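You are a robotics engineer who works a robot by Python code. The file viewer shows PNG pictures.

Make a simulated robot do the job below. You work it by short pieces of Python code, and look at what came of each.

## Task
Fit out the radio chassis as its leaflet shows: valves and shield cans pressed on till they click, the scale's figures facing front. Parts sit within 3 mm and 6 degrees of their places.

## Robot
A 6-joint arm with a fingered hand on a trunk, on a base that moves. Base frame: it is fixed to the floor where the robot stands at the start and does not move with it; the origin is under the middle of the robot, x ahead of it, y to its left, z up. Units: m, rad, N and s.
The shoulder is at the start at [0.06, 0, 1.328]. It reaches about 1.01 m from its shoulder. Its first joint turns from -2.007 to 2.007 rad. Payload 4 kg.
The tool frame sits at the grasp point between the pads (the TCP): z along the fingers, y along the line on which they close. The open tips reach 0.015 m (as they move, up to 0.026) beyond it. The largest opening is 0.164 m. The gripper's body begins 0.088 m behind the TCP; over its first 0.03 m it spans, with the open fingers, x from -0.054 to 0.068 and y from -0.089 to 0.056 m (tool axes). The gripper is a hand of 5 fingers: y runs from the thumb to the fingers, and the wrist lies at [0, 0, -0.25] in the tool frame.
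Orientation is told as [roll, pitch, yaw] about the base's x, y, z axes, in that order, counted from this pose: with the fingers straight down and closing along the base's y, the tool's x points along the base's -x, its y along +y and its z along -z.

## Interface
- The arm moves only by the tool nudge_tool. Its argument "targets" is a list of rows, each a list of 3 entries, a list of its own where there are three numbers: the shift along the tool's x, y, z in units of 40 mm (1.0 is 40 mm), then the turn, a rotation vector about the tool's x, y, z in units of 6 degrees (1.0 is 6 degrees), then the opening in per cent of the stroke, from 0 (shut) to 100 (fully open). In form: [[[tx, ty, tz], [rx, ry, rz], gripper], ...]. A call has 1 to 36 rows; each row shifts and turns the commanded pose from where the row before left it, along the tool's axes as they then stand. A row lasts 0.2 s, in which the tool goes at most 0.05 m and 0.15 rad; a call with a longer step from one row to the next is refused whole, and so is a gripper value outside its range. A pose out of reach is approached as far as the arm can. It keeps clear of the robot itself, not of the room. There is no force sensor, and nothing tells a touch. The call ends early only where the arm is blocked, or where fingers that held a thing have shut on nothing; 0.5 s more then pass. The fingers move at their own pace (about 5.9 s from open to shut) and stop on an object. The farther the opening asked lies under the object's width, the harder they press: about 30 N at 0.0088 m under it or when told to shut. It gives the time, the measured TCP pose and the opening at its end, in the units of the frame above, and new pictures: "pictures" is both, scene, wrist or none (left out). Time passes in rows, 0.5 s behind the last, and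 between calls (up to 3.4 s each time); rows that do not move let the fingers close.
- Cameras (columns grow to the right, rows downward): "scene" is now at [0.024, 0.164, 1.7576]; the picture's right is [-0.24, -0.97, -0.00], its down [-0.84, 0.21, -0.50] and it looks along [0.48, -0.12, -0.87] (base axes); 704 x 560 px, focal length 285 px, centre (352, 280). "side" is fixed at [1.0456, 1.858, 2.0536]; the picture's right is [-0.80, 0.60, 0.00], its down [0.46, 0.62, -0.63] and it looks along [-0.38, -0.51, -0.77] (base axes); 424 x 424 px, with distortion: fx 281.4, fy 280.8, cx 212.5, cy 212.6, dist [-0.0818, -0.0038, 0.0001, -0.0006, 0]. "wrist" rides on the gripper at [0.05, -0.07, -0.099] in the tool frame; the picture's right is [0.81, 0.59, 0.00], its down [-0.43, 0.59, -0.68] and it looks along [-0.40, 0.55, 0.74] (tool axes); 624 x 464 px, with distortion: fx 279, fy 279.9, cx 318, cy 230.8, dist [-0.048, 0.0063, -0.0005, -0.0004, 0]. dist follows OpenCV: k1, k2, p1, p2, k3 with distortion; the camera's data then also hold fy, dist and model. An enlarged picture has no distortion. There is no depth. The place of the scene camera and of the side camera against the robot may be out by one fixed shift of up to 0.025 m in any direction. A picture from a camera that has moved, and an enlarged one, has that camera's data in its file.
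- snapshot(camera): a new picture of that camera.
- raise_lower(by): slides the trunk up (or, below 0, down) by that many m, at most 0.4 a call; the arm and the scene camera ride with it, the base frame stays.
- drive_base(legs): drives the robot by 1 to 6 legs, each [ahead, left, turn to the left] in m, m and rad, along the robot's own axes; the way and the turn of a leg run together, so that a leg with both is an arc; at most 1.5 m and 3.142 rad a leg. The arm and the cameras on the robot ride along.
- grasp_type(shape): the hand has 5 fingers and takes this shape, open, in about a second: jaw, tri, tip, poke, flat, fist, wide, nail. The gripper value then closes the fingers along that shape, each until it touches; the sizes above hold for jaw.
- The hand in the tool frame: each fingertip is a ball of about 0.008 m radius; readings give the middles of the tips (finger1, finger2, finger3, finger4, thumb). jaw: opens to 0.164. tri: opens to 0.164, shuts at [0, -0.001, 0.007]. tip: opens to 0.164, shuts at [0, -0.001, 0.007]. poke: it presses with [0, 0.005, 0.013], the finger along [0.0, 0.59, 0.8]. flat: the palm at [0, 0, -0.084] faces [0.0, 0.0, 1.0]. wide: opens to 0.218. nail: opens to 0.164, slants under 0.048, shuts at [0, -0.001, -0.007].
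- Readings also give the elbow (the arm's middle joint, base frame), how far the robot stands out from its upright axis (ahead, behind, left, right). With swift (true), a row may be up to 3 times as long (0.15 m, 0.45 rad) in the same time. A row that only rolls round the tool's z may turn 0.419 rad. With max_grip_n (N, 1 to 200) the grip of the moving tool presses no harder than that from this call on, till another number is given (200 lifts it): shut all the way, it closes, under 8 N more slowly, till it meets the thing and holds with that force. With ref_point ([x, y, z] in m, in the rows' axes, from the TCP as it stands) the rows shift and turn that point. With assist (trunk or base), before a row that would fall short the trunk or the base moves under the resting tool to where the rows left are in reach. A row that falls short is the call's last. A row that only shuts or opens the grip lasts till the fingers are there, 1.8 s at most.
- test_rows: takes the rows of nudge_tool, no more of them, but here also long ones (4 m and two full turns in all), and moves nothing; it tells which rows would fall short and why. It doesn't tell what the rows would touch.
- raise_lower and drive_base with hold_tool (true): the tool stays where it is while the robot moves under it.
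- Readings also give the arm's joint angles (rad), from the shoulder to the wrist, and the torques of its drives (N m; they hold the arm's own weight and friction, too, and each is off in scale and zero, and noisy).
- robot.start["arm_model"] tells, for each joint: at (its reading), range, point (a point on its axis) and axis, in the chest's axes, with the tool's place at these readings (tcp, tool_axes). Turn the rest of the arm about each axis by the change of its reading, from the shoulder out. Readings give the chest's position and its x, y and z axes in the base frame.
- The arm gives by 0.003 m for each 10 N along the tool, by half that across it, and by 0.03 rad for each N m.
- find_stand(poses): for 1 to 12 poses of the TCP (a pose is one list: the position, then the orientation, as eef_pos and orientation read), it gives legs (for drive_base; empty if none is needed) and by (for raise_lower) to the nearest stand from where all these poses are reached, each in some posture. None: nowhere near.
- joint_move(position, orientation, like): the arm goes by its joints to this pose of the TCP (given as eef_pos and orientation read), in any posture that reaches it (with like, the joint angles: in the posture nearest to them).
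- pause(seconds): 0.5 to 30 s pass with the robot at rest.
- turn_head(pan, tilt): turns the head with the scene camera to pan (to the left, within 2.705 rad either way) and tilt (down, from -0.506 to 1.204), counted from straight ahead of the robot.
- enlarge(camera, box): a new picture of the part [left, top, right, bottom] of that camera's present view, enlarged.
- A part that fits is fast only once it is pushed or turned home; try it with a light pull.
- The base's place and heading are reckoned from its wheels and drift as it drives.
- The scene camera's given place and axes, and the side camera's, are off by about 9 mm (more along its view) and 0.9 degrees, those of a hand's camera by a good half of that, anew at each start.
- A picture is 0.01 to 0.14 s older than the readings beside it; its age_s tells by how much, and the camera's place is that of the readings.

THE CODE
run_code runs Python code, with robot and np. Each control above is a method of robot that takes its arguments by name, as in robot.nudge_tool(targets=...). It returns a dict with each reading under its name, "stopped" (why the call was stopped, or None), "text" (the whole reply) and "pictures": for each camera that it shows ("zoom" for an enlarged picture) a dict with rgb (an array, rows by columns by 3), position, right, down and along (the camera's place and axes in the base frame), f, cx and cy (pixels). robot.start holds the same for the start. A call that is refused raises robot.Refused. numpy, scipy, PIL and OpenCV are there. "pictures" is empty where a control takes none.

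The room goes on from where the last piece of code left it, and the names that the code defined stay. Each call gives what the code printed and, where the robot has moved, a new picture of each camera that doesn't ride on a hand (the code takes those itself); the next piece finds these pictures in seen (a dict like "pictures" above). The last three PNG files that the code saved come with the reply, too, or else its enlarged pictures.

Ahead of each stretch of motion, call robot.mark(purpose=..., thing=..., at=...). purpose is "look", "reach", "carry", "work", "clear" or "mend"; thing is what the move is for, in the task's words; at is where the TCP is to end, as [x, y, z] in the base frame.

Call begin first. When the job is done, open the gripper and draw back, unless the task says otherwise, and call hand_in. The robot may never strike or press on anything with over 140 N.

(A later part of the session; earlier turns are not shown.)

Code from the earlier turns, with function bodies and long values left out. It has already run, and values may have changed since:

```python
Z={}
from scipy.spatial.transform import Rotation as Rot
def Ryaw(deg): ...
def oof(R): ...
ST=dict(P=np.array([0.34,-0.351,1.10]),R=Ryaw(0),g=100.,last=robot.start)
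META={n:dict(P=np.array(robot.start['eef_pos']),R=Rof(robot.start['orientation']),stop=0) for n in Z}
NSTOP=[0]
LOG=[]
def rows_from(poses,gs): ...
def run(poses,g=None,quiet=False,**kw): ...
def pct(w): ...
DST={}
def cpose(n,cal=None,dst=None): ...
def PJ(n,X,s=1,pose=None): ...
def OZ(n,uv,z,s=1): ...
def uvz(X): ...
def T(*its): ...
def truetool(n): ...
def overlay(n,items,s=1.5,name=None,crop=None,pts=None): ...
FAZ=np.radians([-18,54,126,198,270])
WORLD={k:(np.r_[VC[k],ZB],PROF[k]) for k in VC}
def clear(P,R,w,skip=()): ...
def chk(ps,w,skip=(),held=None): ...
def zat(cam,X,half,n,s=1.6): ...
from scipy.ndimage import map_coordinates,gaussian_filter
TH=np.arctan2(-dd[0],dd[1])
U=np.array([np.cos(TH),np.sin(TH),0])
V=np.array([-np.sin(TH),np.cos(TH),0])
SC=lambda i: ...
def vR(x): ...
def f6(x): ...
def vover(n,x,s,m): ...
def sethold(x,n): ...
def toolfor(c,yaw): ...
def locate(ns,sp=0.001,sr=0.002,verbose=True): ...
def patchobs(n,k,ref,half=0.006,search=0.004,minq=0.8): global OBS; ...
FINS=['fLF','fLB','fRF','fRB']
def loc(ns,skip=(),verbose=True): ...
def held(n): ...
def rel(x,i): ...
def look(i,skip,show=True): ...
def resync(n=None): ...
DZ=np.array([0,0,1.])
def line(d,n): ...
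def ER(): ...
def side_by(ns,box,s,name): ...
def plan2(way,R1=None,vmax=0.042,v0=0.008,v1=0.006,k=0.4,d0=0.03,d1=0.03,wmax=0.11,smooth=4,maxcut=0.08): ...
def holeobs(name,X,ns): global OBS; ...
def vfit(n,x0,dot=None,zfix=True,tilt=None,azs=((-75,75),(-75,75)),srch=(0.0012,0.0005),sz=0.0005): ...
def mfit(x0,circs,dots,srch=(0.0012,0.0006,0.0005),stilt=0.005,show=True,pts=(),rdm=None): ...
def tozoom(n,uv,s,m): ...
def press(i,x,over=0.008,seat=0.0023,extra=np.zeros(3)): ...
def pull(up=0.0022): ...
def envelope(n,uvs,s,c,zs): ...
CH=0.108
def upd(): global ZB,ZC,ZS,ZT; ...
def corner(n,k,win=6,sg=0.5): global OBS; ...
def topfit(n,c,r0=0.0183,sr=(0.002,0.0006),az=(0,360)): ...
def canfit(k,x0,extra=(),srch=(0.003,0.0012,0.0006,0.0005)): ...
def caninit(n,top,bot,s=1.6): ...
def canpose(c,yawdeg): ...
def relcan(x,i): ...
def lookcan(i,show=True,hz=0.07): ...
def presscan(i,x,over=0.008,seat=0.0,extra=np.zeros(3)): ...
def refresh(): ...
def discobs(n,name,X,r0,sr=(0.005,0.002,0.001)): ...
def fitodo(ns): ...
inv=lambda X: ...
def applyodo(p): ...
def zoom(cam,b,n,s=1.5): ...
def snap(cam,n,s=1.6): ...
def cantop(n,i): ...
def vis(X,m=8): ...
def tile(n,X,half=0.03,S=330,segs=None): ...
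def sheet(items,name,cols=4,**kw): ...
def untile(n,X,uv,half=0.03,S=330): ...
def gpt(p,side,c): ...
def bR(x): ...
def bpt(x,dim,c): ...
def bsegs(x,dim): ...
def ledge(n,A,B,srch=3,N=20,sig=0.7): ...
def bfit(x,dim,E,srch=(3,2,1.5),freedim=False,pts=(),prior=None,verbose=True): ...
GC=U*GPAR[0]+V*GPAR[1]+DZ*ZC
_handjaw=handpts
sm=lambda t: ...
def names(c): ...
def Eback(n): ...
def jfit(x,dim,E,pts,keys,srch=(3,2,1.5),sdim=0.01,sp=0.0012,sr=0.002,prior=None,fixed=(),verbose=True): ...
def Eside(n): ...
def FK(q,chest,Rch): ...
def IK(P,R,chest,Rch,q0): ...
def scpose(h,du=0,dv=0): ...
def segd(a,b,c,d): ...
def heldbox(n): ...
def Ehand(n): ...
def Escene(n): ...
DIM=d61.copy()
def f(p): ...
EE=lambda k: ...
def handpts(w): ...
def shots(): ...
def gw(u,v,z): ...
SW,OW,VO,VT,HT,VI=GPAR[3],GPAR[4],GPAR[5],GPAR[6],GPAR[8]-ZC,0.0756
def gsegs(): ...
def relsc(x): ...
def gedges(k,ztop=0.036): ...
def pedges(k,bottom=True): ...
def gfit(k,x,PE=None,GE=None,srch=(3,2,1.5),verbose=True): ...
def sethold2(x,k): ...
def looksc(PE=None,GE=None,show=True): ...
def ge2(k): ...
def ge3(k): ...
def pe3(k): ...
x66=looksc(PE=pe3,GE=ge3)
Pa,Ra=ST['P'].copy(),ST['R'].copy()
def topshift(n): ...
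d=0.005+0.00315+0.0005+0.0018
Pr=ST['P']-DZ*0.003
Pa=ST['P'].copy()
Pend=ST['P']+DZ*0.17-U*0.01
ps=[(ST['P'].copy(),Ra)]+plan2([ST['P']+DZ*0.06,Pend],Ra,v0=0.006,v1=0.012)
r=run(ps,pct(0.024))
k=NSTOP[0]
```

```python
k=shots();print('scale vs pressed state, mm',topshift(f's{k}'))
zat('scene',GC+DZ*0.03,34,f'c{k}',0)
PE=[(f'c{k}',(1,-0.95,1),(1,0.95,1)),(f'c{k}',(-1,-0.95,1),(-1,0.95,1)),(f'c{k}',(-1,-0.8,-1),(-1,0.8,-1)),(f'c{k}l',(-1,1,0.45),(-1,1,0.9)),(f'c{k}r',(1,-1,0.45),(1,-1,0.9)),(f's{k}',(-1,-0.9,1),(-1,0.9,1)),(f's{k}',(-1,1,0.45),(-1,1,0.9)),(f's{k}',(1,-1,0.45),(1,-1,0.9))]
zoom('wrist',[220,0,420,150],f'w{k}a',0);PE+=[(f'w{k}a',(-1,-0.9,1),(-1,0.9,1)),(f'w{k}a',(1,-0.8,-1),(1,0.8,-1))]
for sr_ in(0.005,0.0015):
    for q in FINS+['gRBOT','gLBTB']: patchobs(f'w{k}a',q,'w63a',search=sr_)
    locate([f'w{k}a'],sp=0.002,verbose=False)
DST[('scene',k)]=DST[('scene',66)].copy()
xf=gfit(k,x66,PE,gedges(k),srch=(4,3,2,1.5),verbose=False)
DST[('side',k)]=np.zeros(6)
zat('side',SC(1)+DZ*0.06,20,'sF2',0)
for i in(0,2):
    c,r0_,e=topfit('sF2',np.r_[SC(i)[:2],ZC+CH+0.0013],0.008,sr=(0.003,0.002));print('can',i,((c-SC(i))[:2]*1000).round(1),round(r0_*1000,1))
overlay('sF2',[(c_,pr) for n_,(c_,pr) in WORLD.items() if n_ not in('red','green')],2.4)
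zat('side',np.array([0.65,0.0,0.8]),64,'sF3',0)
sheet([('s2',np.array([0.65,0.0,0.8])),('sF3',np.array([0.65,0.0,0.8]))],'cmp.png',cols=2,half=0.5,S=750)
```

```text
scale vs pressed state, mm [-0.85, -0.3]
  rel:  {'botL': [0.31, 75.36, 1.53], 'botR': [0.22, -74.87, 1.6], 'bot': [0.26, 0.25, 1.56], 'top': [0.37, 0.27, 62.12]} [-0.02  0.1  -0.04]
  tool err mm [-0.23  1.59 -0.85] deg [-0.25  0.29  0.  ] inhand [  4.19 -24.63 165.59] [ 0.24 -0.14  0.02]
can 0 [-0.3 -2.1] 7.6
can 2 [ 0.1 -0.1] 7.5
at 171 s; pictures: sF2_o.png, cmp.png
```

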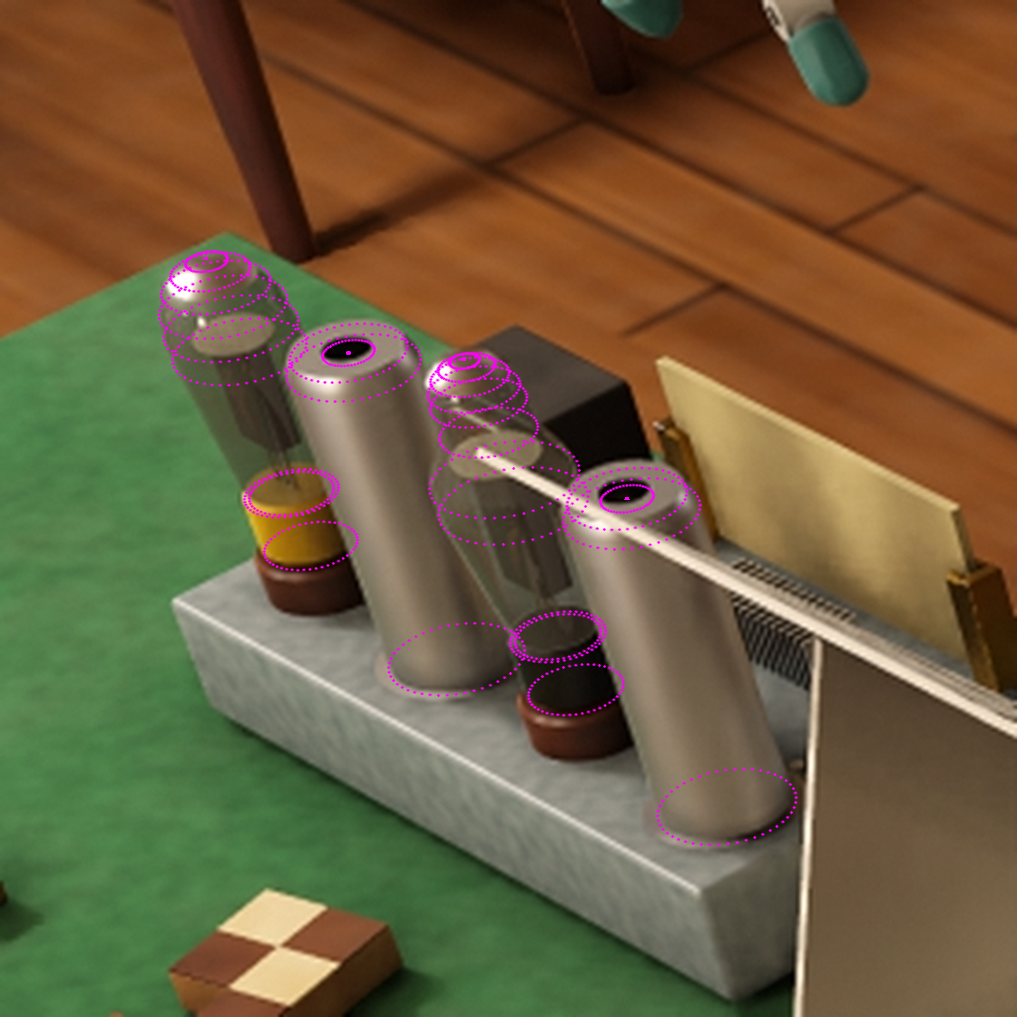

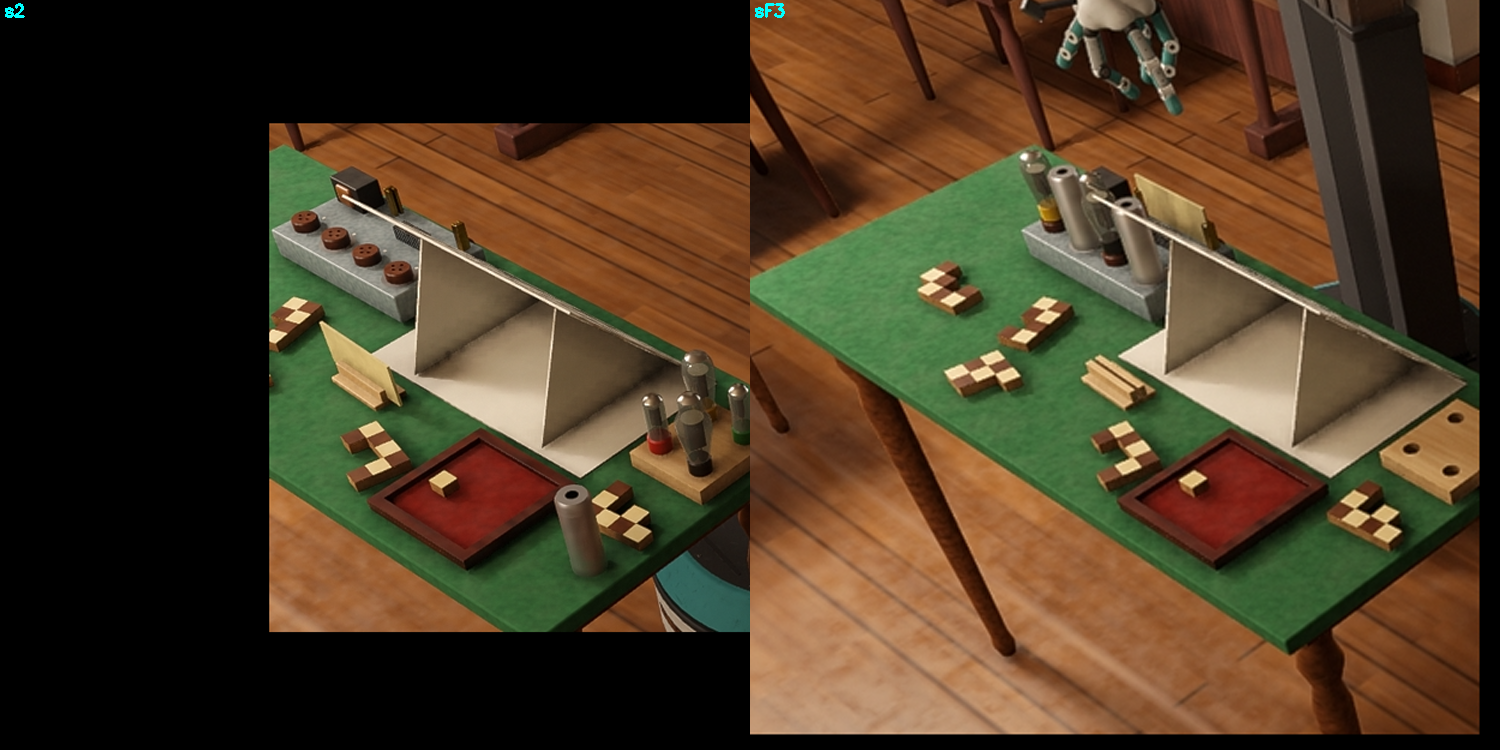

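```python
zat('wrist',np.r_[SC(0)[:2],ZC+CH],45,'wF2',0)
c1_,r1_,_=topfit('wF2',np.r_[SC(0)[:2],ZC+CH+0.0013],0.008,sr=(0.003,0.001));c2_,_,_=topfit('sF2',np.r_[SC(0)[:2],ZC+CH+0.0013],0.008,sr=(0.003,0.002))
X=T(('wF2',PJ('wF2',c1_),1),('sF2',PJ('sF2',c2_),1));print(X);X=X[0] if isinstance(X,tuple) else X
print('left can top vs nominal, mm',((X-np.r_[SC(0)[:2],ZC+CH])*1000).round(1),r1_)
DST[('side',META['s61']['stop'])]=np.zeros(6)
for i,n_ in[(0,'w45a'),(2,'w57')]:
    try:
        a,ra,_=topfit(n_,np.r_[SC(i)[:2],ZC+CH+0.0013],0.008,sr=(0.003,0.001));b,_,_=topfit('sF2',np.r_[SC(i)[:2],ZC+CH+0.0013],0.008,sr=(0.003,0.002))
        X=T((n_,PJ(n_,a),1),('sF2',PJ('sF2',b),1));X=X[0] if isinstance(X,tuple) else X;print(i,((X-np.r_[SC(i)[:2],ZC+CH])*1000).round(1),ra)
    except Exception as e: print(e)
sheet([('sF2',np.r_[SC(0)[:2],ZC+0.005]),('sF2',np.r_[SC(2)[:2],ZC+0.005]),('s42',np.r_[SC(0)[:2],ZC+0.005])],'cmp.png',cols=3,half=0.035,S=480)
```

```text
(array([ 0.5386, -0.1615,  0.9332]), [0.0002, 0.0002])
left can top vs nominal, mm [0.1 0.5 2.7] 0.007949490280033422
0 [0.3 0.5 2.7] 0.007913251228904353
2 [ 0.1 -1.2  0.8] 0.0076968445117821865
at 171 s; pictures: cmp.png
```

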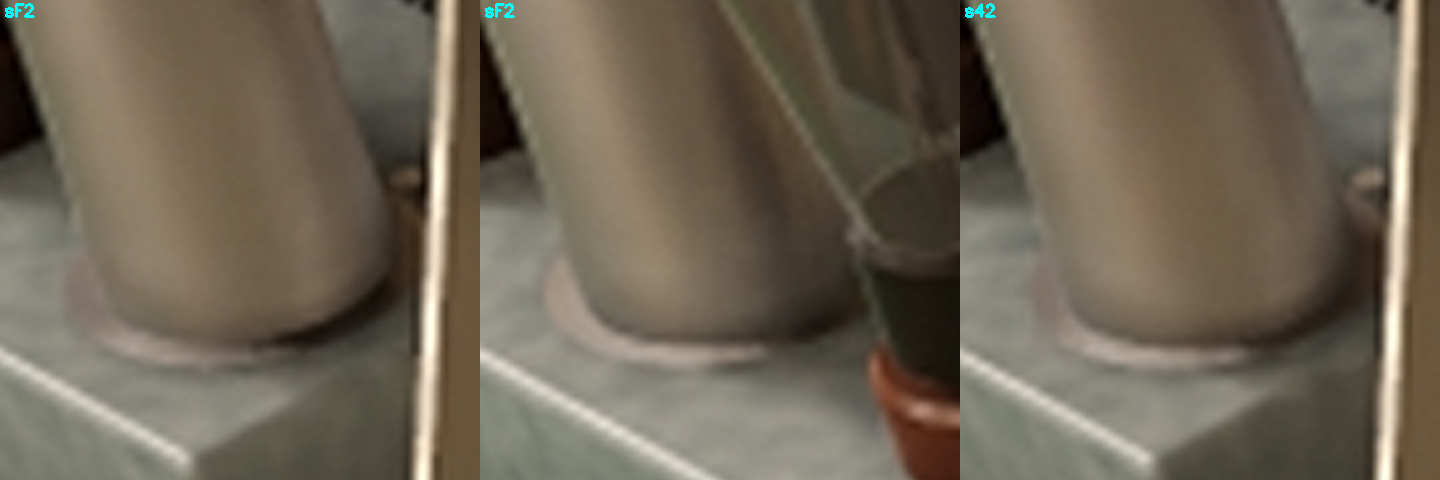

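```python
for n_ in['s41','s42','s43','s53','s55','sF2']:
    DST[('side',META[n_]['stop'])]=np.zeros(6)
    d,e=cantop(n_,0);print(n_,'left',round(float(d@e/(e@e)),2),d.round(2),end='   ')
    d,e=cantop(n_,2);print('right',round(float(d@e/(e@e)),2))
X=np.r_[SC(0)[:2],ZC+CH];Xb=np.r_[SC(0)[:2],ZC+0.003]
sheet([(n_,X) for n_ in['s42','s43','sF2']]+[(n_,Xb) for n_ in['s42','s43','sF2']],'cmp.png',cols=3,half=0.03,S=480)
```

```text
s41 left -4.04 [4.37 4.14]   right 0.73
s42 left 1.26 [-0.29 -1.64]   code92:6: RuntimeWarning: invalid value encountered in divide
  return np.array([(m*xx).sum(),(m*yy).sum()])/m.sum()-q, (PJ(n,c+DZ*0.001,1)-q)
right nan
s43 left 1.25 [-0.24 -1.64]   right nan
s53 left 2.64 [-0.99 -3.25]   right 1.38
s55 left 2.53 [-0.85 -3.15]   right 1.48
sF2 left 2.39 [-1.21 -2.88]   right 1.34
at 171 s; pictures: cmp.png
```

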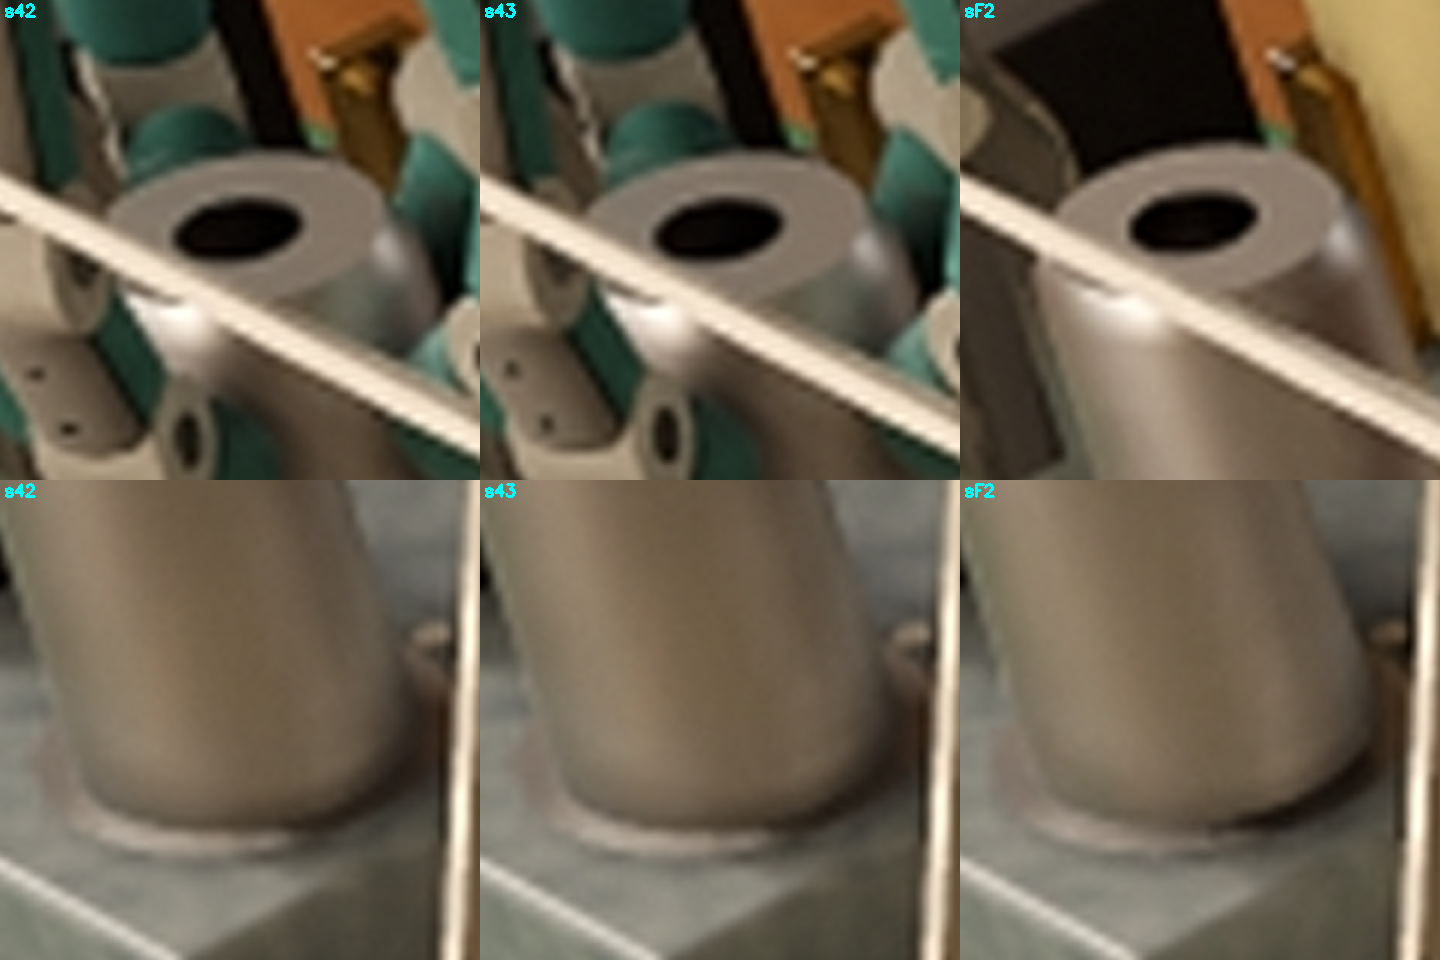

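```python
for L_ in LOG:
    r_=L_['r']
    if L_['stop']<46: print(L_['stop'],r_['time'],L_['P'].round(4),round((r_['eef_pos'][2]-L_['P'][2])*1000,1),r_['joint torques'][1],r_['grip_width'],[n_ for n_ in Z if n_ in META and META[n_]['stop']==L_['stop'] and n_[0]=='s'])
```

```text
1 4.8 [0.39  0.22  1.075] 0.4 -13.71 0.071 []
2 7.5 [0.4136 0.3854 0.96  ] 1.7 -20.53 0.0328 ['s2r']
3 10.6 [0.4206 0.3614 0.8697] 1.4 -20.82 0.0328 ['s3r']
4 12.1 [0.4209 0.3612 0.869 ] 1.6 -21.59 0.0206 ['sv4']
5 15.2 [0.4161 0.3836 0.9597] 2.4 -20.01 0.0206 ['sv5']
6 20.8 [ 0.5387 -0.1606  0.99  ] 0.5 -19.73 0.0206 ['s6']
7 22.7 [ 0.5383 -0.1615  0.9214] 1.5 -20.97 0.0207 ['s7']
8 23.6 [ 0.5381 -0.1614  0.918 ] 1.7 -20.79 0.0207 ['s8']
9 25.2 [ 0.5381 -0.1614  0.9005] 7.2 -17.62 0.0214 ['s9']
10 25.9 [ 0.537 -0.161  0.896] 11.2 -11.48 0.0214 ['s10']
11 26.8 [ 0.5379 -0.1613  0.9075] 0.7 -22.64 0.021 ['s11']
12 28.0 [ 0.5379 -0.1613  0.9075] 2.0 -20.55 0.0348 ['s12']
13 34.0 [0.3263 0.4087 0.9103] 2.4 -20.03 0.0351 ['sv13']
14 35.2 [0.3251 0.4073 0.8693] -2.3 -20.69 0.0351 []
15 36.6 [0.325  0.4073 0.8664] 1.6 -20.3 0.0226 []
16 43.7 [ 0.5752 -0.2973  0.9296] 2.3 -22.94 0.023 ['s16']
17 44.8 [ 0.5746 -0.2965  0.9179] 3.2 -22.49 0.023 ['s17']
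18 46.8 [ 0.5742 -0.2956  0.896 ] 8.4 -16.41 0.0234 ['s18']
19 47.6 [ 0.575  -0.2961  0.9058] -1.6 -25.21 0.0234 ['s19', 'sv19']
20 49.0 [ 0.575  -0.2961  0.9058] 1.7 -22.5 0.0342 []
21 55.0 [0.3445 0.3398 0.9308] 4.8 -18.12 0.0522 []
22 56.4 [0.3433 0.3392 0.8786] 0.7 -18.95 0.0522 ['s22']
23 58.0 [0.3435 0.3391 0.8789] 0.5 -19.16 0.0371 []
24 65.4 [ 0.5935 -0.3645  0.94  ] -1.0 -24.32 0.0363 ['s24']
25 66.1 [ 0.5935 -0.3649  0.9281] 0.7 -25.3 0.0363 ['s25']
26 67.9 [ 0.5925 -0.3644  0.9057] 9.7 -17.61 0.0358 ['s26']
27 68.7 [ 0.5934 -0.365   0.9166] -0.9 -28.4 0.0359 ['s27']
28 70.2 [ 0.5934 -0.365   0.9166] 3.2 -24.32 0.0524 []
29 77.1 [0.4031 0.4287 0.9411] 0.3 -21.67 0.0558 []
30 78.7 [0.4017 0.4277 0.8774] 0.4 -21.83 0.0558 []
31 80.2 [0.4012 0.4277 0.877 ] 0.4 -22.56 0.0413 []
32 87.4 [ 0.5568 -0.2296  0.9393] -1.1 -21.97 0.0414 ['s32']
33 88.3 [ 0.5555 -0.2298  0.9276] 2.8 -21.48 0.0414 ['s33']
34 90.2 [ 0.5549 -0.2297  0.9057] 8.1 -12.85 0.0417 ['s34']
35 91.0 [ 0.5557 -0.2301  0.9162] -1.0 -24.47 0.0415 ['s35']
36 92.2 [ 0.5557 -0.2301  0.9162] 2.1 -21.36 0.055 []
37 98.8 [0.5875 0.4768 0.9205] 0.7 -25.88 0.0545 ['s37']
38 100.0 [0.5876 0.4768 0.8786] 0.8 -26.42 0.0545 []
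39 101.7 [0.5882 0.4767 0.8776] 1.6 -26.54 0.0366 []
40 108.5 [ 0.5352 -0.1629  1.0292] 0.4 -18.86 0.0374 ['s40']
41 110.5 [ 0.5361 -0.1626  0.9421] -0.7 -19.46 0.0366 ['s41']
42 112.6 [ 0.5343 -0.1627  0.9132] 8.6 -12.45 0.0367 ['s42']
43 113.4 [ 0.5352 -0.163   0.9238] -0.1 -23.22 0.0368 ['s43', 'sroom']
44 114.8 [ 0.5352 -0.163   0.9238] 1.9 -19.42 0.0539 []
45 116.5 [ 0.5372 -0.1625  1.0158] 2.0 -18.34 0.0524 []
at 171 s; pictures: none, as the robot has not moved
```

```python
def patch3(n,X,hw,hh,dz=0,N=40):
    o,Rc=cpose(n);e=np.cross(X-o,DZ);e/=np.linalg.norm(e)
    a,b=np.meshgrid(np.linspace(-hw,hw,N),np.linspace(hh,-hh,N));q=PJ(n,X+a[...,None]*e+(b[...,None]+dz)*DZ)
    im=gaussian_filter(np.asarray(Z[n]['rgb']).astype(float),(0.6,0.6,0))
    return np.stack([map_coordinates(im[...,c],[q[...,1],q[...,0]],order=1,mode='nearest') for c in range(3)],-1)
def rise(ref,n,X,hw=0.008,hh=0.008):
    for q in(ref,n): DST[('side',META[q]['stop'])]=np.zeros(6)
    A=patch3(ref,X,hw,hh);A=np.diff(A,axis=0);A=(A-A.mean())/A.std();ds=np.arange(-0.002,0.00401,0.0001);sc=[]
    for d in ds:
        B=np.diff(patch3(n,X,hw,hh,d),axis=0);sc.append((A*(B-B.mean())/(B.std()+1e-9)).mean())
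    i=int(np.argmax(sc));return f'{ds[i]*1000:.1f}({sc[i]:.2f})'
for nm,i,ref,others,hs in[('red',0,'s10',['s9','s11','s12','s16','s19','s32','s35','s40'],(0.004,0.014,0.075)),('green',2,'s18',['s19','s24','s27','s32','s35','s51'],(-0.004,0.014,0.072)),('yellow',3,'s26',['s27','s35','s51','sF2'],(-0.004,0.012,0.098)),('black',1,'s34',['s35','s51','s55','sF2'],(-0.004,0.025,0.112))]:
    print(nm,{n_:[rise(ref,n_,np.r_[SC(i)[:2],ZS+h]) for h in hs] for n_ in others})
print('canL',{n_:rise('s42',n_,np.r_[SC(0)[:2],ZC+CH],0.01,0.006) for n_ in['s43','s51','s55','sF2']})
print('canR',{n_:rise('s53',n_,np.r_[SC(2)[:2],ZC+CH],0.01,0.006) for n_ in['s54','s55','sF2']})
sheet([(n_,np.r_[SC(0)[:2],ZS+0.005]) for n_ in['s9','s10','s12','s40']]+[(n_,np.r_[SC(2)[:2],ZS+0.005]) for n_ in['s18','s19','s27','s51']],'cmp.png',cols=4,half=0.025,S=360)
```

```text
red {'s9': ['0.0(0.92)', '0.0(0.99)', '0.0(1.00)'], 's11': ['0.0(0.90)', '0.0(0.99)', '0.0(1.00)'], 's12': ['0.0(0.88)', '0.0(0.98)', '0.0(0.99)'], 's16': ['-0.3(0.76)', '-0.1(0.88)', '-0.1(0.88)'], 's19': ['-0.5(0.74)', '-0.1(0.84)', '-0.1(0.88)'], 's32': ['-0.8(0.71)', '-0.6(0.87)', '-0.1(0.77)'], 's35': ['-0.8(0.75)', '-0.6(0.87)', '-0.1(0.86)'], 's40': ['-0.3(0.77)', '-0.1(0.90)', '-0.1(0.90)']}
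green {'s19': ['0.0(1.00)', '0.0(0.98)', '0.2(0.86)'], 's24': ['0.3(0.98)', '0.2(0.81)', '0.0(0.58)'], 's27': ['0.3(0.98)', '0.2(0.76)', '-0.1(0.57)'], 's32': ['-0.7(0.95)', '-0.5(0.90)', '-1.6(0.37)'], 's35': ['-0.7(0.95)', '-0.6(0.87)', '-1.7(0.19)'], 's51': ['-0.3(0.98)', '-0.3(0.87)', '-0.7(0.56)']}
yellow {'s27': ['0.0(1.00)', '0.0(0.99)', '0.9(0.89)'], 's35': ['-0.8(0.95)', '-0.5(0.91)', '-2.0(0.02)'], 's51': ['-0.6(0.97)', '-0.4(0.94)', '-1.3(0.01)'], 'sF2': ['-0.1(0.94)', '0.0(0.90)', '-2.0(0.03)']}
black {'s35': ['0.0(1.00)', '0.0(0.99)', '0.0(0.97)'], 's51': ['0.4(0.97)', '0.2(0.92)', '0.3(0.80)'], 's55': ['0.8(0.92)', '0.7(0.89)', '0.8(0.76)'], 'sF2': ['0.8(0.93)', '0.7(0.91)', '0.7(0.69)']}
canL {'s43': '0.0(1.00)', 's51': '0.7(0.95)', 's55': '1.1(0.90)', 'sF2': '1.0(0.96)'}
canR {'s54': '0.0(1.00)', 's55': '0.0(1.00)', 'sF2': '0.0(0.99)'}
at 171 s; pictures: cmp.png
```

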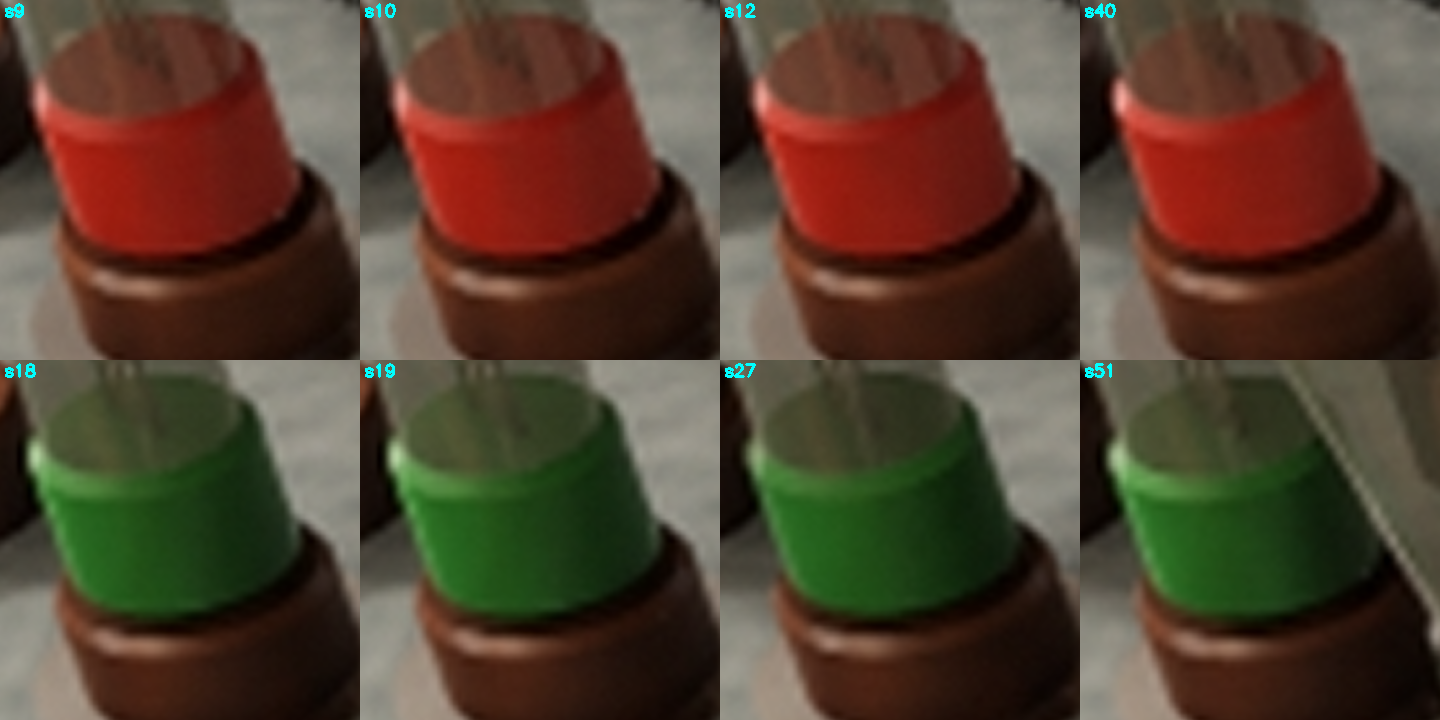

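```python
print([ (L_['stop'],np.degrees(oof(L_['R'])).round(1)) for L_ in LOG if L_['stop'] in(42,44)])
_handtri=handpts;handpts=_handjaw
Gc=np.r_[SC(0)[:2],ZC+0.0023+CH-0.0076]
for y in list(range(30,125,4)):
    cl=[clear(Gc+DZ*h,Ryaw(y),0.050,['canL','red']) for h in(-0.002,0.02,0.04,0.06)]
    print(y,min(c_['leaf'] for c_ in cl),min(c_.get('black',(15,'')) for c_ in cl))
```

```text
[(42, array([  1.3,   0. , -79.4])), (44, array([  1.3,   0. , -79.4]))]
30 (-4.5, 'f3.1') (-1.6, 'th.1')
34 (-4.1, 'f3.1') (1.5, 'th.1')
38 (-3.5, 'f3.1') (4.8, 'th.1')
42 (-2.6, 'f3.1') (8.3, 'th.1')
46 (-1.7, 'f3.1') (11.8, 'th.1')
50 (-0.6, 'f3.1') (15, '')
54 (1.0, 'f3.1') (14.0, 'f1.2')
58 (3.0, 'f3.1') (11.2, 'f1.1')
62 (5.3, 'f3.1') (7.7, 'f1.1')
66 (7.6, 'f3.2') (4.3, 'f1.1')
70 (9.5, 'f4.0') (1.1, 'f1.1')
74 (5.9, 'f4.0') (-1.8, 'f1.1')
78 (2.7, 'f4.0') (-4.2, 'f1.1')
82 (-0.3, 'f4.0') (-5.9, 'f1.1')
86 (-2.8, 'f4.0') (-6.7, 'f1.1')
90 (-4.1, 'f4.0') (-6.5, 'f1.1')
94 (-4.4, 'f4.1') (-5.3, 'f1.1')
98 (-4.6, 'f4.1') (-3.2, 'f1.1')
102 (-4.5, 'f4.1') (-0.6, 'f1.1')
106 (-4.1, 'f4.1') (2.5, 'f1.1')
110 (-3.5, 'f4.1') (5.8, 'f1.1')
114 (-2.6, 'f4.1') (9.3, 'f1.1')
118 (-1.7, 'f4.1') (12.7, 'f1.2')
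122 (-0.6, 'f4.1') (15, '')
at 171 s; pictures: none, as the robot has not moved
```

```python
Rc_=Ryaw(64.6);Pa,Rb=truetool(f'w{NSTOP[0]}a');ST['P'],ST['R']=Pa.copy(),Rb.copy()
wv=Rot.from_matrix(Rb.T@Rc_).as_rotvec();Ph=Gc+DZ*0.034;nr=27;ps=[]
ss=lambda t:(lambda u:u*u*(3-2*u))(np.clip(t,0,1))
for j in range(1,nr+1):
    a=ss(j/23);b=ss((j-15)/12);ps.append((np.r_[Pa[:2]+(Ph-Pa)[:2]*a,Pa[2]+(Ph[2]-Pa[2])*b],Rb@Rot.from_rotvec(wv*ss(j/21)).as_matrix()))
cl=[min(v[0] for v in clear(P_,R_,max(0.05,0.164-0.0255*max(0,j*0.2-0.2))).values()) for j,(P_,R_) in enumerate(ps)];print(cl)
tr=robot.test_rows(targets=rows_from(ps,[pct(0.05)]*nr))['text'].split('\n')[0];print(tr)
if min(cl)>10 and tr.startswith('every'):
    robot.mark(purpose='mend',thing='left shield can',at=Gc.tolist())
    r=robot.grasp_type(shape='jaw');NSTOP[0]+=1;ST['g']=100.
    r=run(ps,pct(0.050));k=NSTOP[0]
    snap('wrist',f'w{k}',1.6);zat('scene',SC(0)+DZ*0.08,30,f'c{k}',1.5);zat('side',SC(0)+DZ*0.07,20,f's{k}',2.4)
```

```text
[133.6, 131.3, 128.9, 125.5, 121.2, 116.3, 111.0, 105.4, 99.7, 94.0, 88.4, 83.1, 78.2, 73.6, 69.5, 64.9, 58.9, 51.7, 43.8, 36.5, 30.2, 25.6, 23.2, 22.1, 20.3, 18.9, 18.4]
every row is in reach
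t 177.2 stopped None pos [0.5377, -0.1595, 0.9619] cmd [ 0.5385 -0.162   0.9591] ori(deg) [-0.34 -0.29 64.74] cmd [ 0.   0.  64.6] w 0.0497
  tq [0.22, -21.46, -0.08, -6.8, 0.01, -0.16, 0.06] q [-0.845, 0.944, 0.0, 1.517, -0.005, 0.674, -1.852] chest [0.0823, -0.6044, 1.3269]
at 177 s; pictures: scene, side, w72.png, c72.png, s72.png
```

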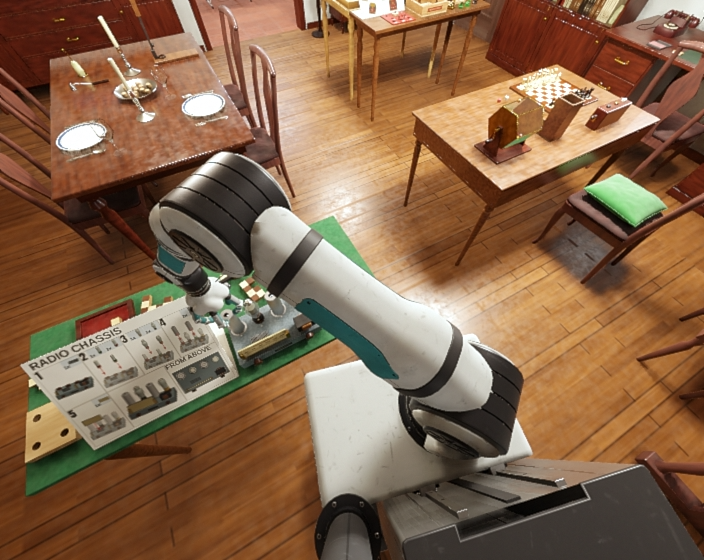

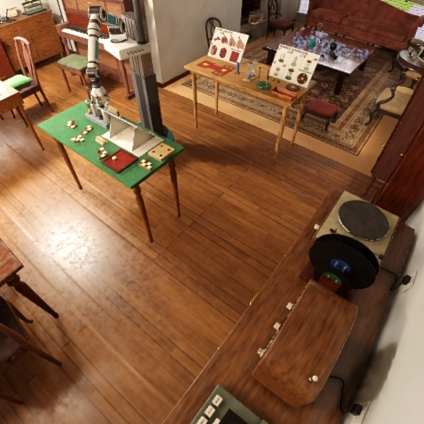

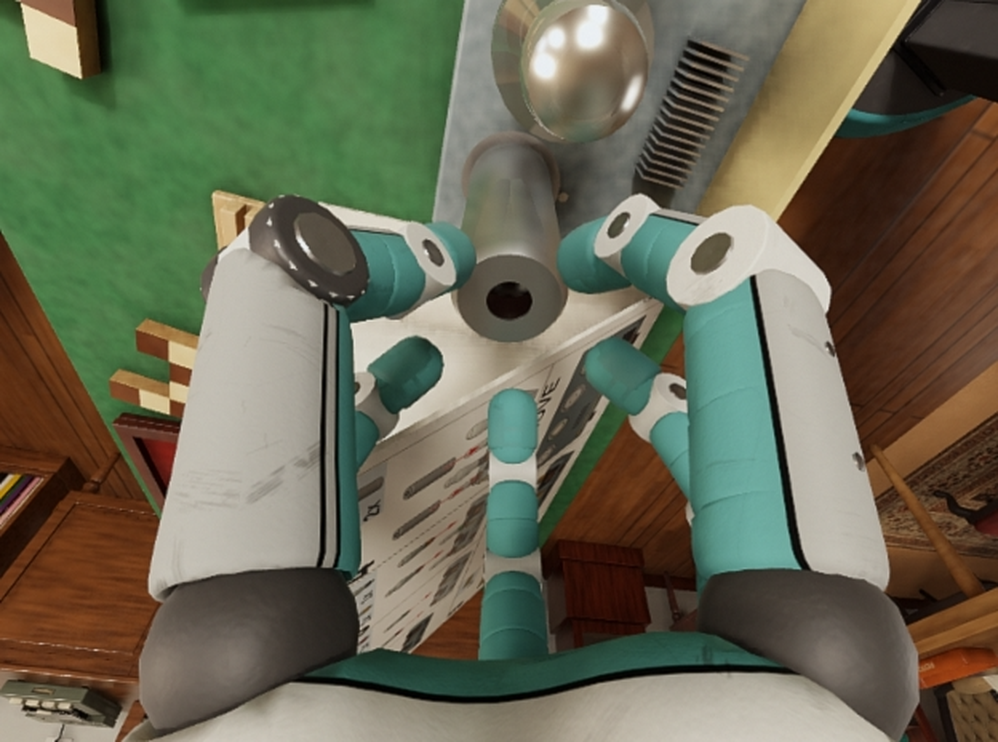

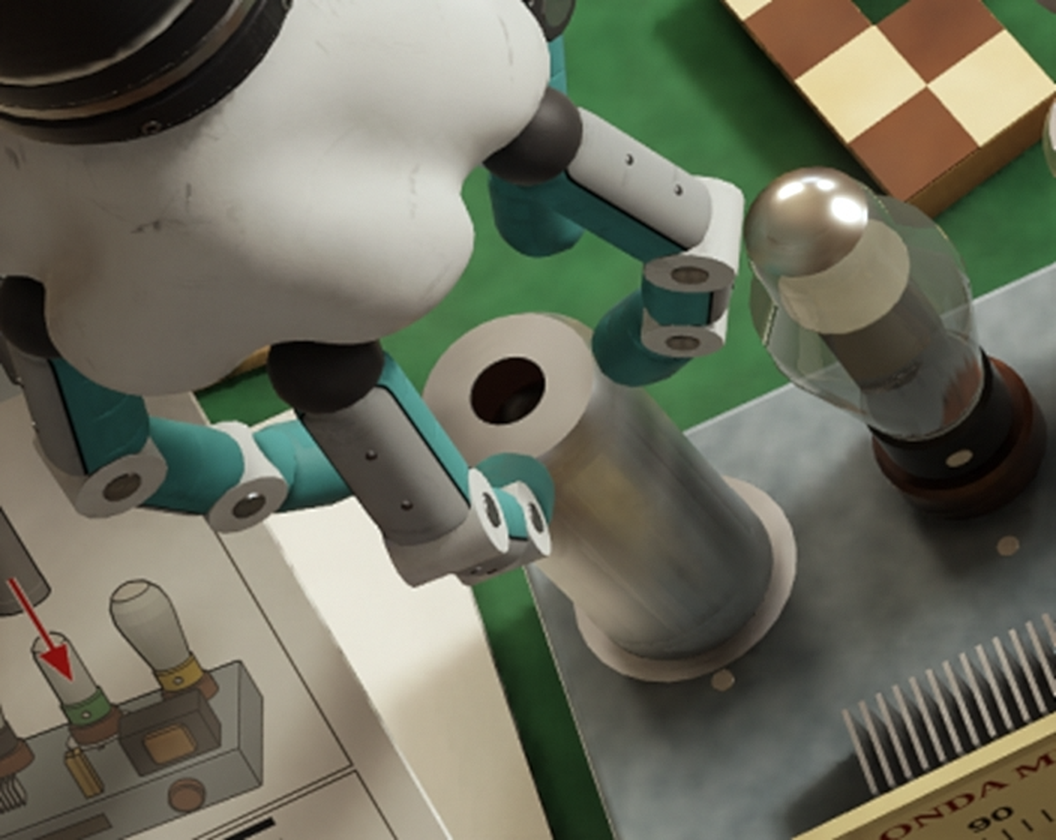

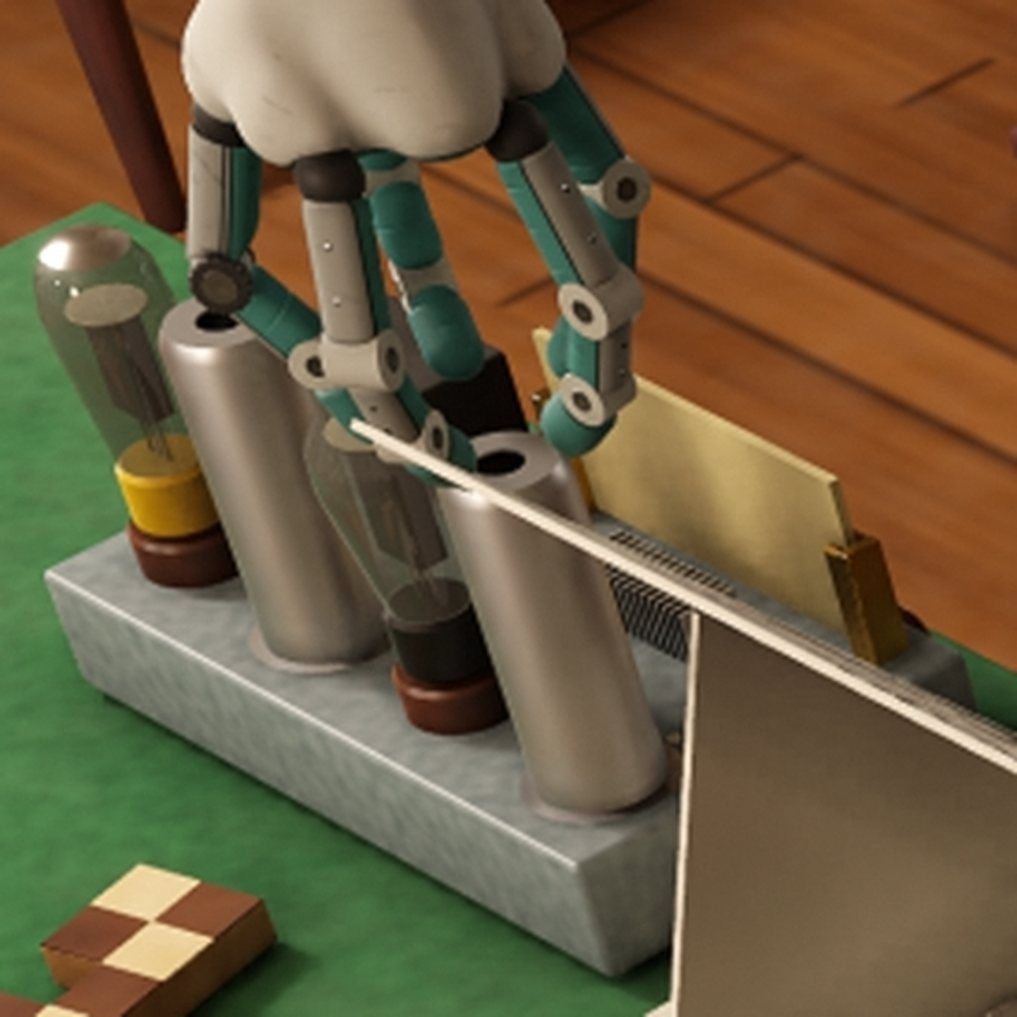

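```python
snap('side','_t',0);q=np.round(PJ('_t',SC(0)+DZ*0.05));SBOX=[q[0]-20,q[1]-20,q[0]+20,q[1]+20]
def canh():
    k=NSTOP[0];n_=f's{k}h';zoom('side',SBOX,n_,0)
    print('  can top vs s42',rise('s42',n_,np.r_[SC(0)[:2],ZC+CH],0.007,0.005),'foot',rise('s42',n_,np.r_[SC(0)[:2],ZC-0.006],0.012,0.005),'| vs s72h',rise('s72h',n_,np.r_[SC(0)[:2],ZC+CH+0.002],0.007,0.005),'| chassis corner',rise('s42',n_,OZ('s72',(575,868),ZC,2.4),0.008,0.006))
canh()
zoom('wrist',[185,70,455,290],'w72r',0);DST[('wrist',72)]=np.zeros(6)
CT=np.r_[SC(0)[:2],ZC+0.0023+CH]
c,r0_,e=topfit('w72r',OZ('w72',(509,300),CT[2],1.6),0.008)
x=canfit(72,np.r_[c-DZ*CH,0,0,TH+np.pi]);P,R=truetool('w72r');top=x[:3]+vR(x)[:,2]*CH
print(c,r0_,e,'top',top,'tool',P,'tool-top',P-top,P-c)
off=P-top
if np.linalg.norm(off[:2])<0.004 and abs(off[2]-0.027)<0.005 and e<0.1:
    ST['P'],ST['R']=CT+off,R
    ps=plan2([Gc+DZ*0.022,Gc],Rc_,v0=0.006,v1=0.005,d0=0,d1=0);chk(ps,0.05,skip=['red'])
    r=run(ps);k=NSTOP[0];zoom('wrist',[185,70,455,290],f'w{k}r',1.6);DST[('wrist',k)]=np.zeros(6)
    x=canfit(k,caninit(f'w{k}r',(504,536),(501,108)));P,R=truetool(f'w{k}r');top=x[:3]+vR(x)[:,2]*CH;print('tool-top',P-top,np.degrees(oof(R)));canh()
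```

```text
can top vs s42 0.8(0.97) foot 0.0(0.72) | vs s72h 0.0(1.00) | chassis corner 0.0(0.98)
mfit [ 0.5358 -0.1613  0.8234] [ -0.12   0.05 195.01] [(29, 0.0, 0.02), (30, -0.01, 0.01), (29, -0.03, 0.05)]
[ 0.5363 -0.1618  0.9327] 0.00789237168410341 0.027 top [ 0.5359 -0.1611  0.9314] tool [ 0.5354 -0.1636  0.9607] tool-top [-0.0005 -0.0026  0.0292] [-0.001  -0.0018  0.028 ]
rows 5 {'leaf': (7.9, 'f3.2', [0.538, -0.162, 0.925]), 'canL': (4.2, 'f2.2', [0.538, -0.162, 0.927]), 'black': (5.8, 'f1.1', [0.538, -0.162, 0.925])}
every row is in reach
t 178.5 stopped None pos [0.5381, -0.1572, 0.9246] cmd [ 0.5385 -0.162   0.9251] ori(deg) [ 0.34  0.06 64.86] cmd [ 0.   0.  64.6] w 0.0497
  tq [0.26, -23.65, 0.07, -6.19, 0.13, 0.05, -0.03] q [-0.845, 1.031, 0.0, 1.463, 0.007, 0.648, -1.862] chest [0.0825, -0.6043, 1.3268]
mfit [ 0.5356 -0.16    0.8234] [ -0.18  -0.01 195.01] [(29, -0.0, 0.02), (30, -0.0, 0.01), (26, -0.01, 0.04)]
tool-top [ 0.0002 -0.     -0.009 ] [ 0.2607  0.0519 64.7555]
  can top vs s42 0.9(0.97) foot 0.0(0.74) | vs s72h 0.0(0.99) | chassis corner 0.0(0.98)
at 179 s; pictures: scene, side, w73r.png
```

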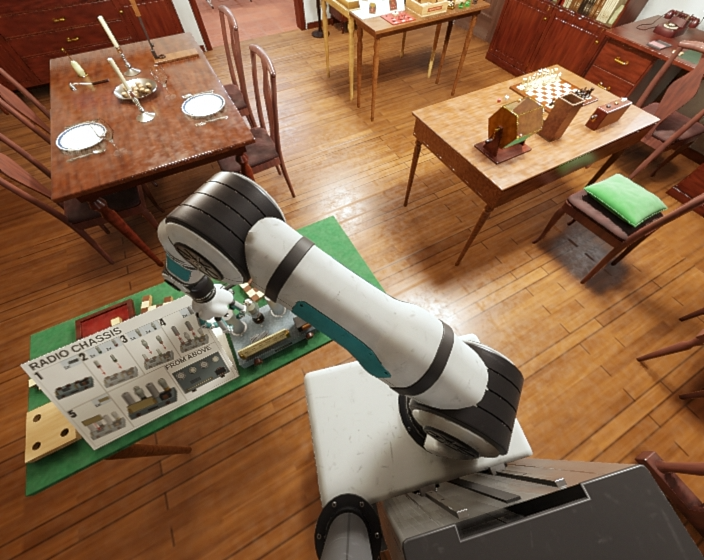

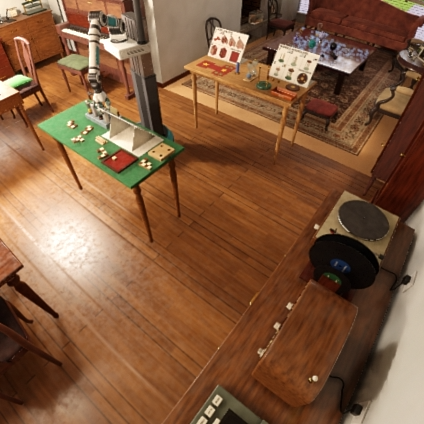

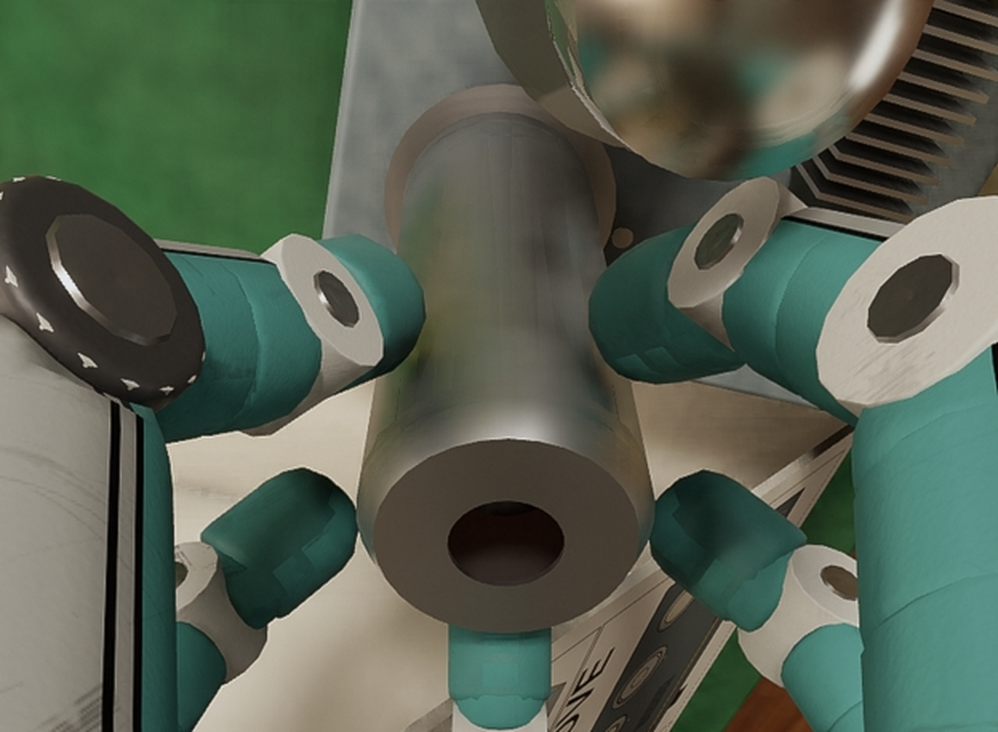

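```python
ST['P']=CT+(P-top);ST['R']=R
r=run([(ST['P'].copy(),ST['R'])],0.,max_grip_n=20);canh()
def inh():
    k=NSTOP[0];zoom('wrist',[185,70,455,290],f'w{k}r',0);DST[('wrist',k)]=np.zeros(6)
    x=canfit(k,caninit(f'w{k}r',(506,542),(501,112)));P,R=truetool(f'w{k}r');print('  inhand',R.T@(x[:3]-P),R.T@vR(x)[:,2]);return x
x=inh();Pgrip=ST['P'].copy()
r=run(line(DZ*0.0022,2));canh();x=inh()
```

```text
t 180.0 stopped None pos [0.538, -0.1568, 0.9245] cmd [ 0.5387 -0.162   0.9237] ori(deg) [ 0.23  0.06 64.86] cmd [ 0.26  0.05 64.76] w 0.0373
  tq [-0.21, -23.57, -0.23, -6.41, 0.03, -0.11, 0.05] q [-0.845, 1.033, 0.0, 1.461, 0.005, 0.648, -1.859] chest [0.0825, -0.6044, 1.3268]
  can top vs s42 0.8(0.62) foot -0.3(0.64) | vs s72h -0.2(0.64) | chassis corner 0.0(0.98)
mfit [ 0.5352 -0.16    0.8246] [ -0.05   0.27 195.01] [(21, -0.02, 0.07), (18, 0.05, 0.06), (30, -0.0, 0.04)]
  inhand [ 0.0008 -0.0002  0.0976] [-0.0019 -0.001  -1.    ]
t 180.6 stopped None pos [0.5377, -0.1563, 0.9262] cmd [ 0.5387 -0.162   0.9259] ori(deg) [ 0.17  0.06 64.8 ] cmd [ 0.26  0.05 64.76] w 0.0373
  tq [-0.52, -23.62, 0.16, -5.84, 0.13, -0.04, 0.08] q [-0.846, 1.028, 0.0, 1.463, 0.003, 0.649, -1.857] chest [0.0825, -0.6045, 1.3269]
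  can top vs s42 2.3(0.57) foot 0.7(0.65) | vs s72h 0.8(0.60) | chassis corner 0.0(0.98)
mfit [ 0.5368 -0.1591  0.8259] [ -1.11   0.   195.01] [(21, 0.01, 0.07), (19, -0.03, 0.07), (30, -0.01, 0.04)]
  inhand [ 0.0009 -0.      0.0989] [-0.0151  0.01   -0.9998]
at 181 s; pictures: scene, side, 731_zoom.png, 733_zoom.png, 734_zoom.png
```

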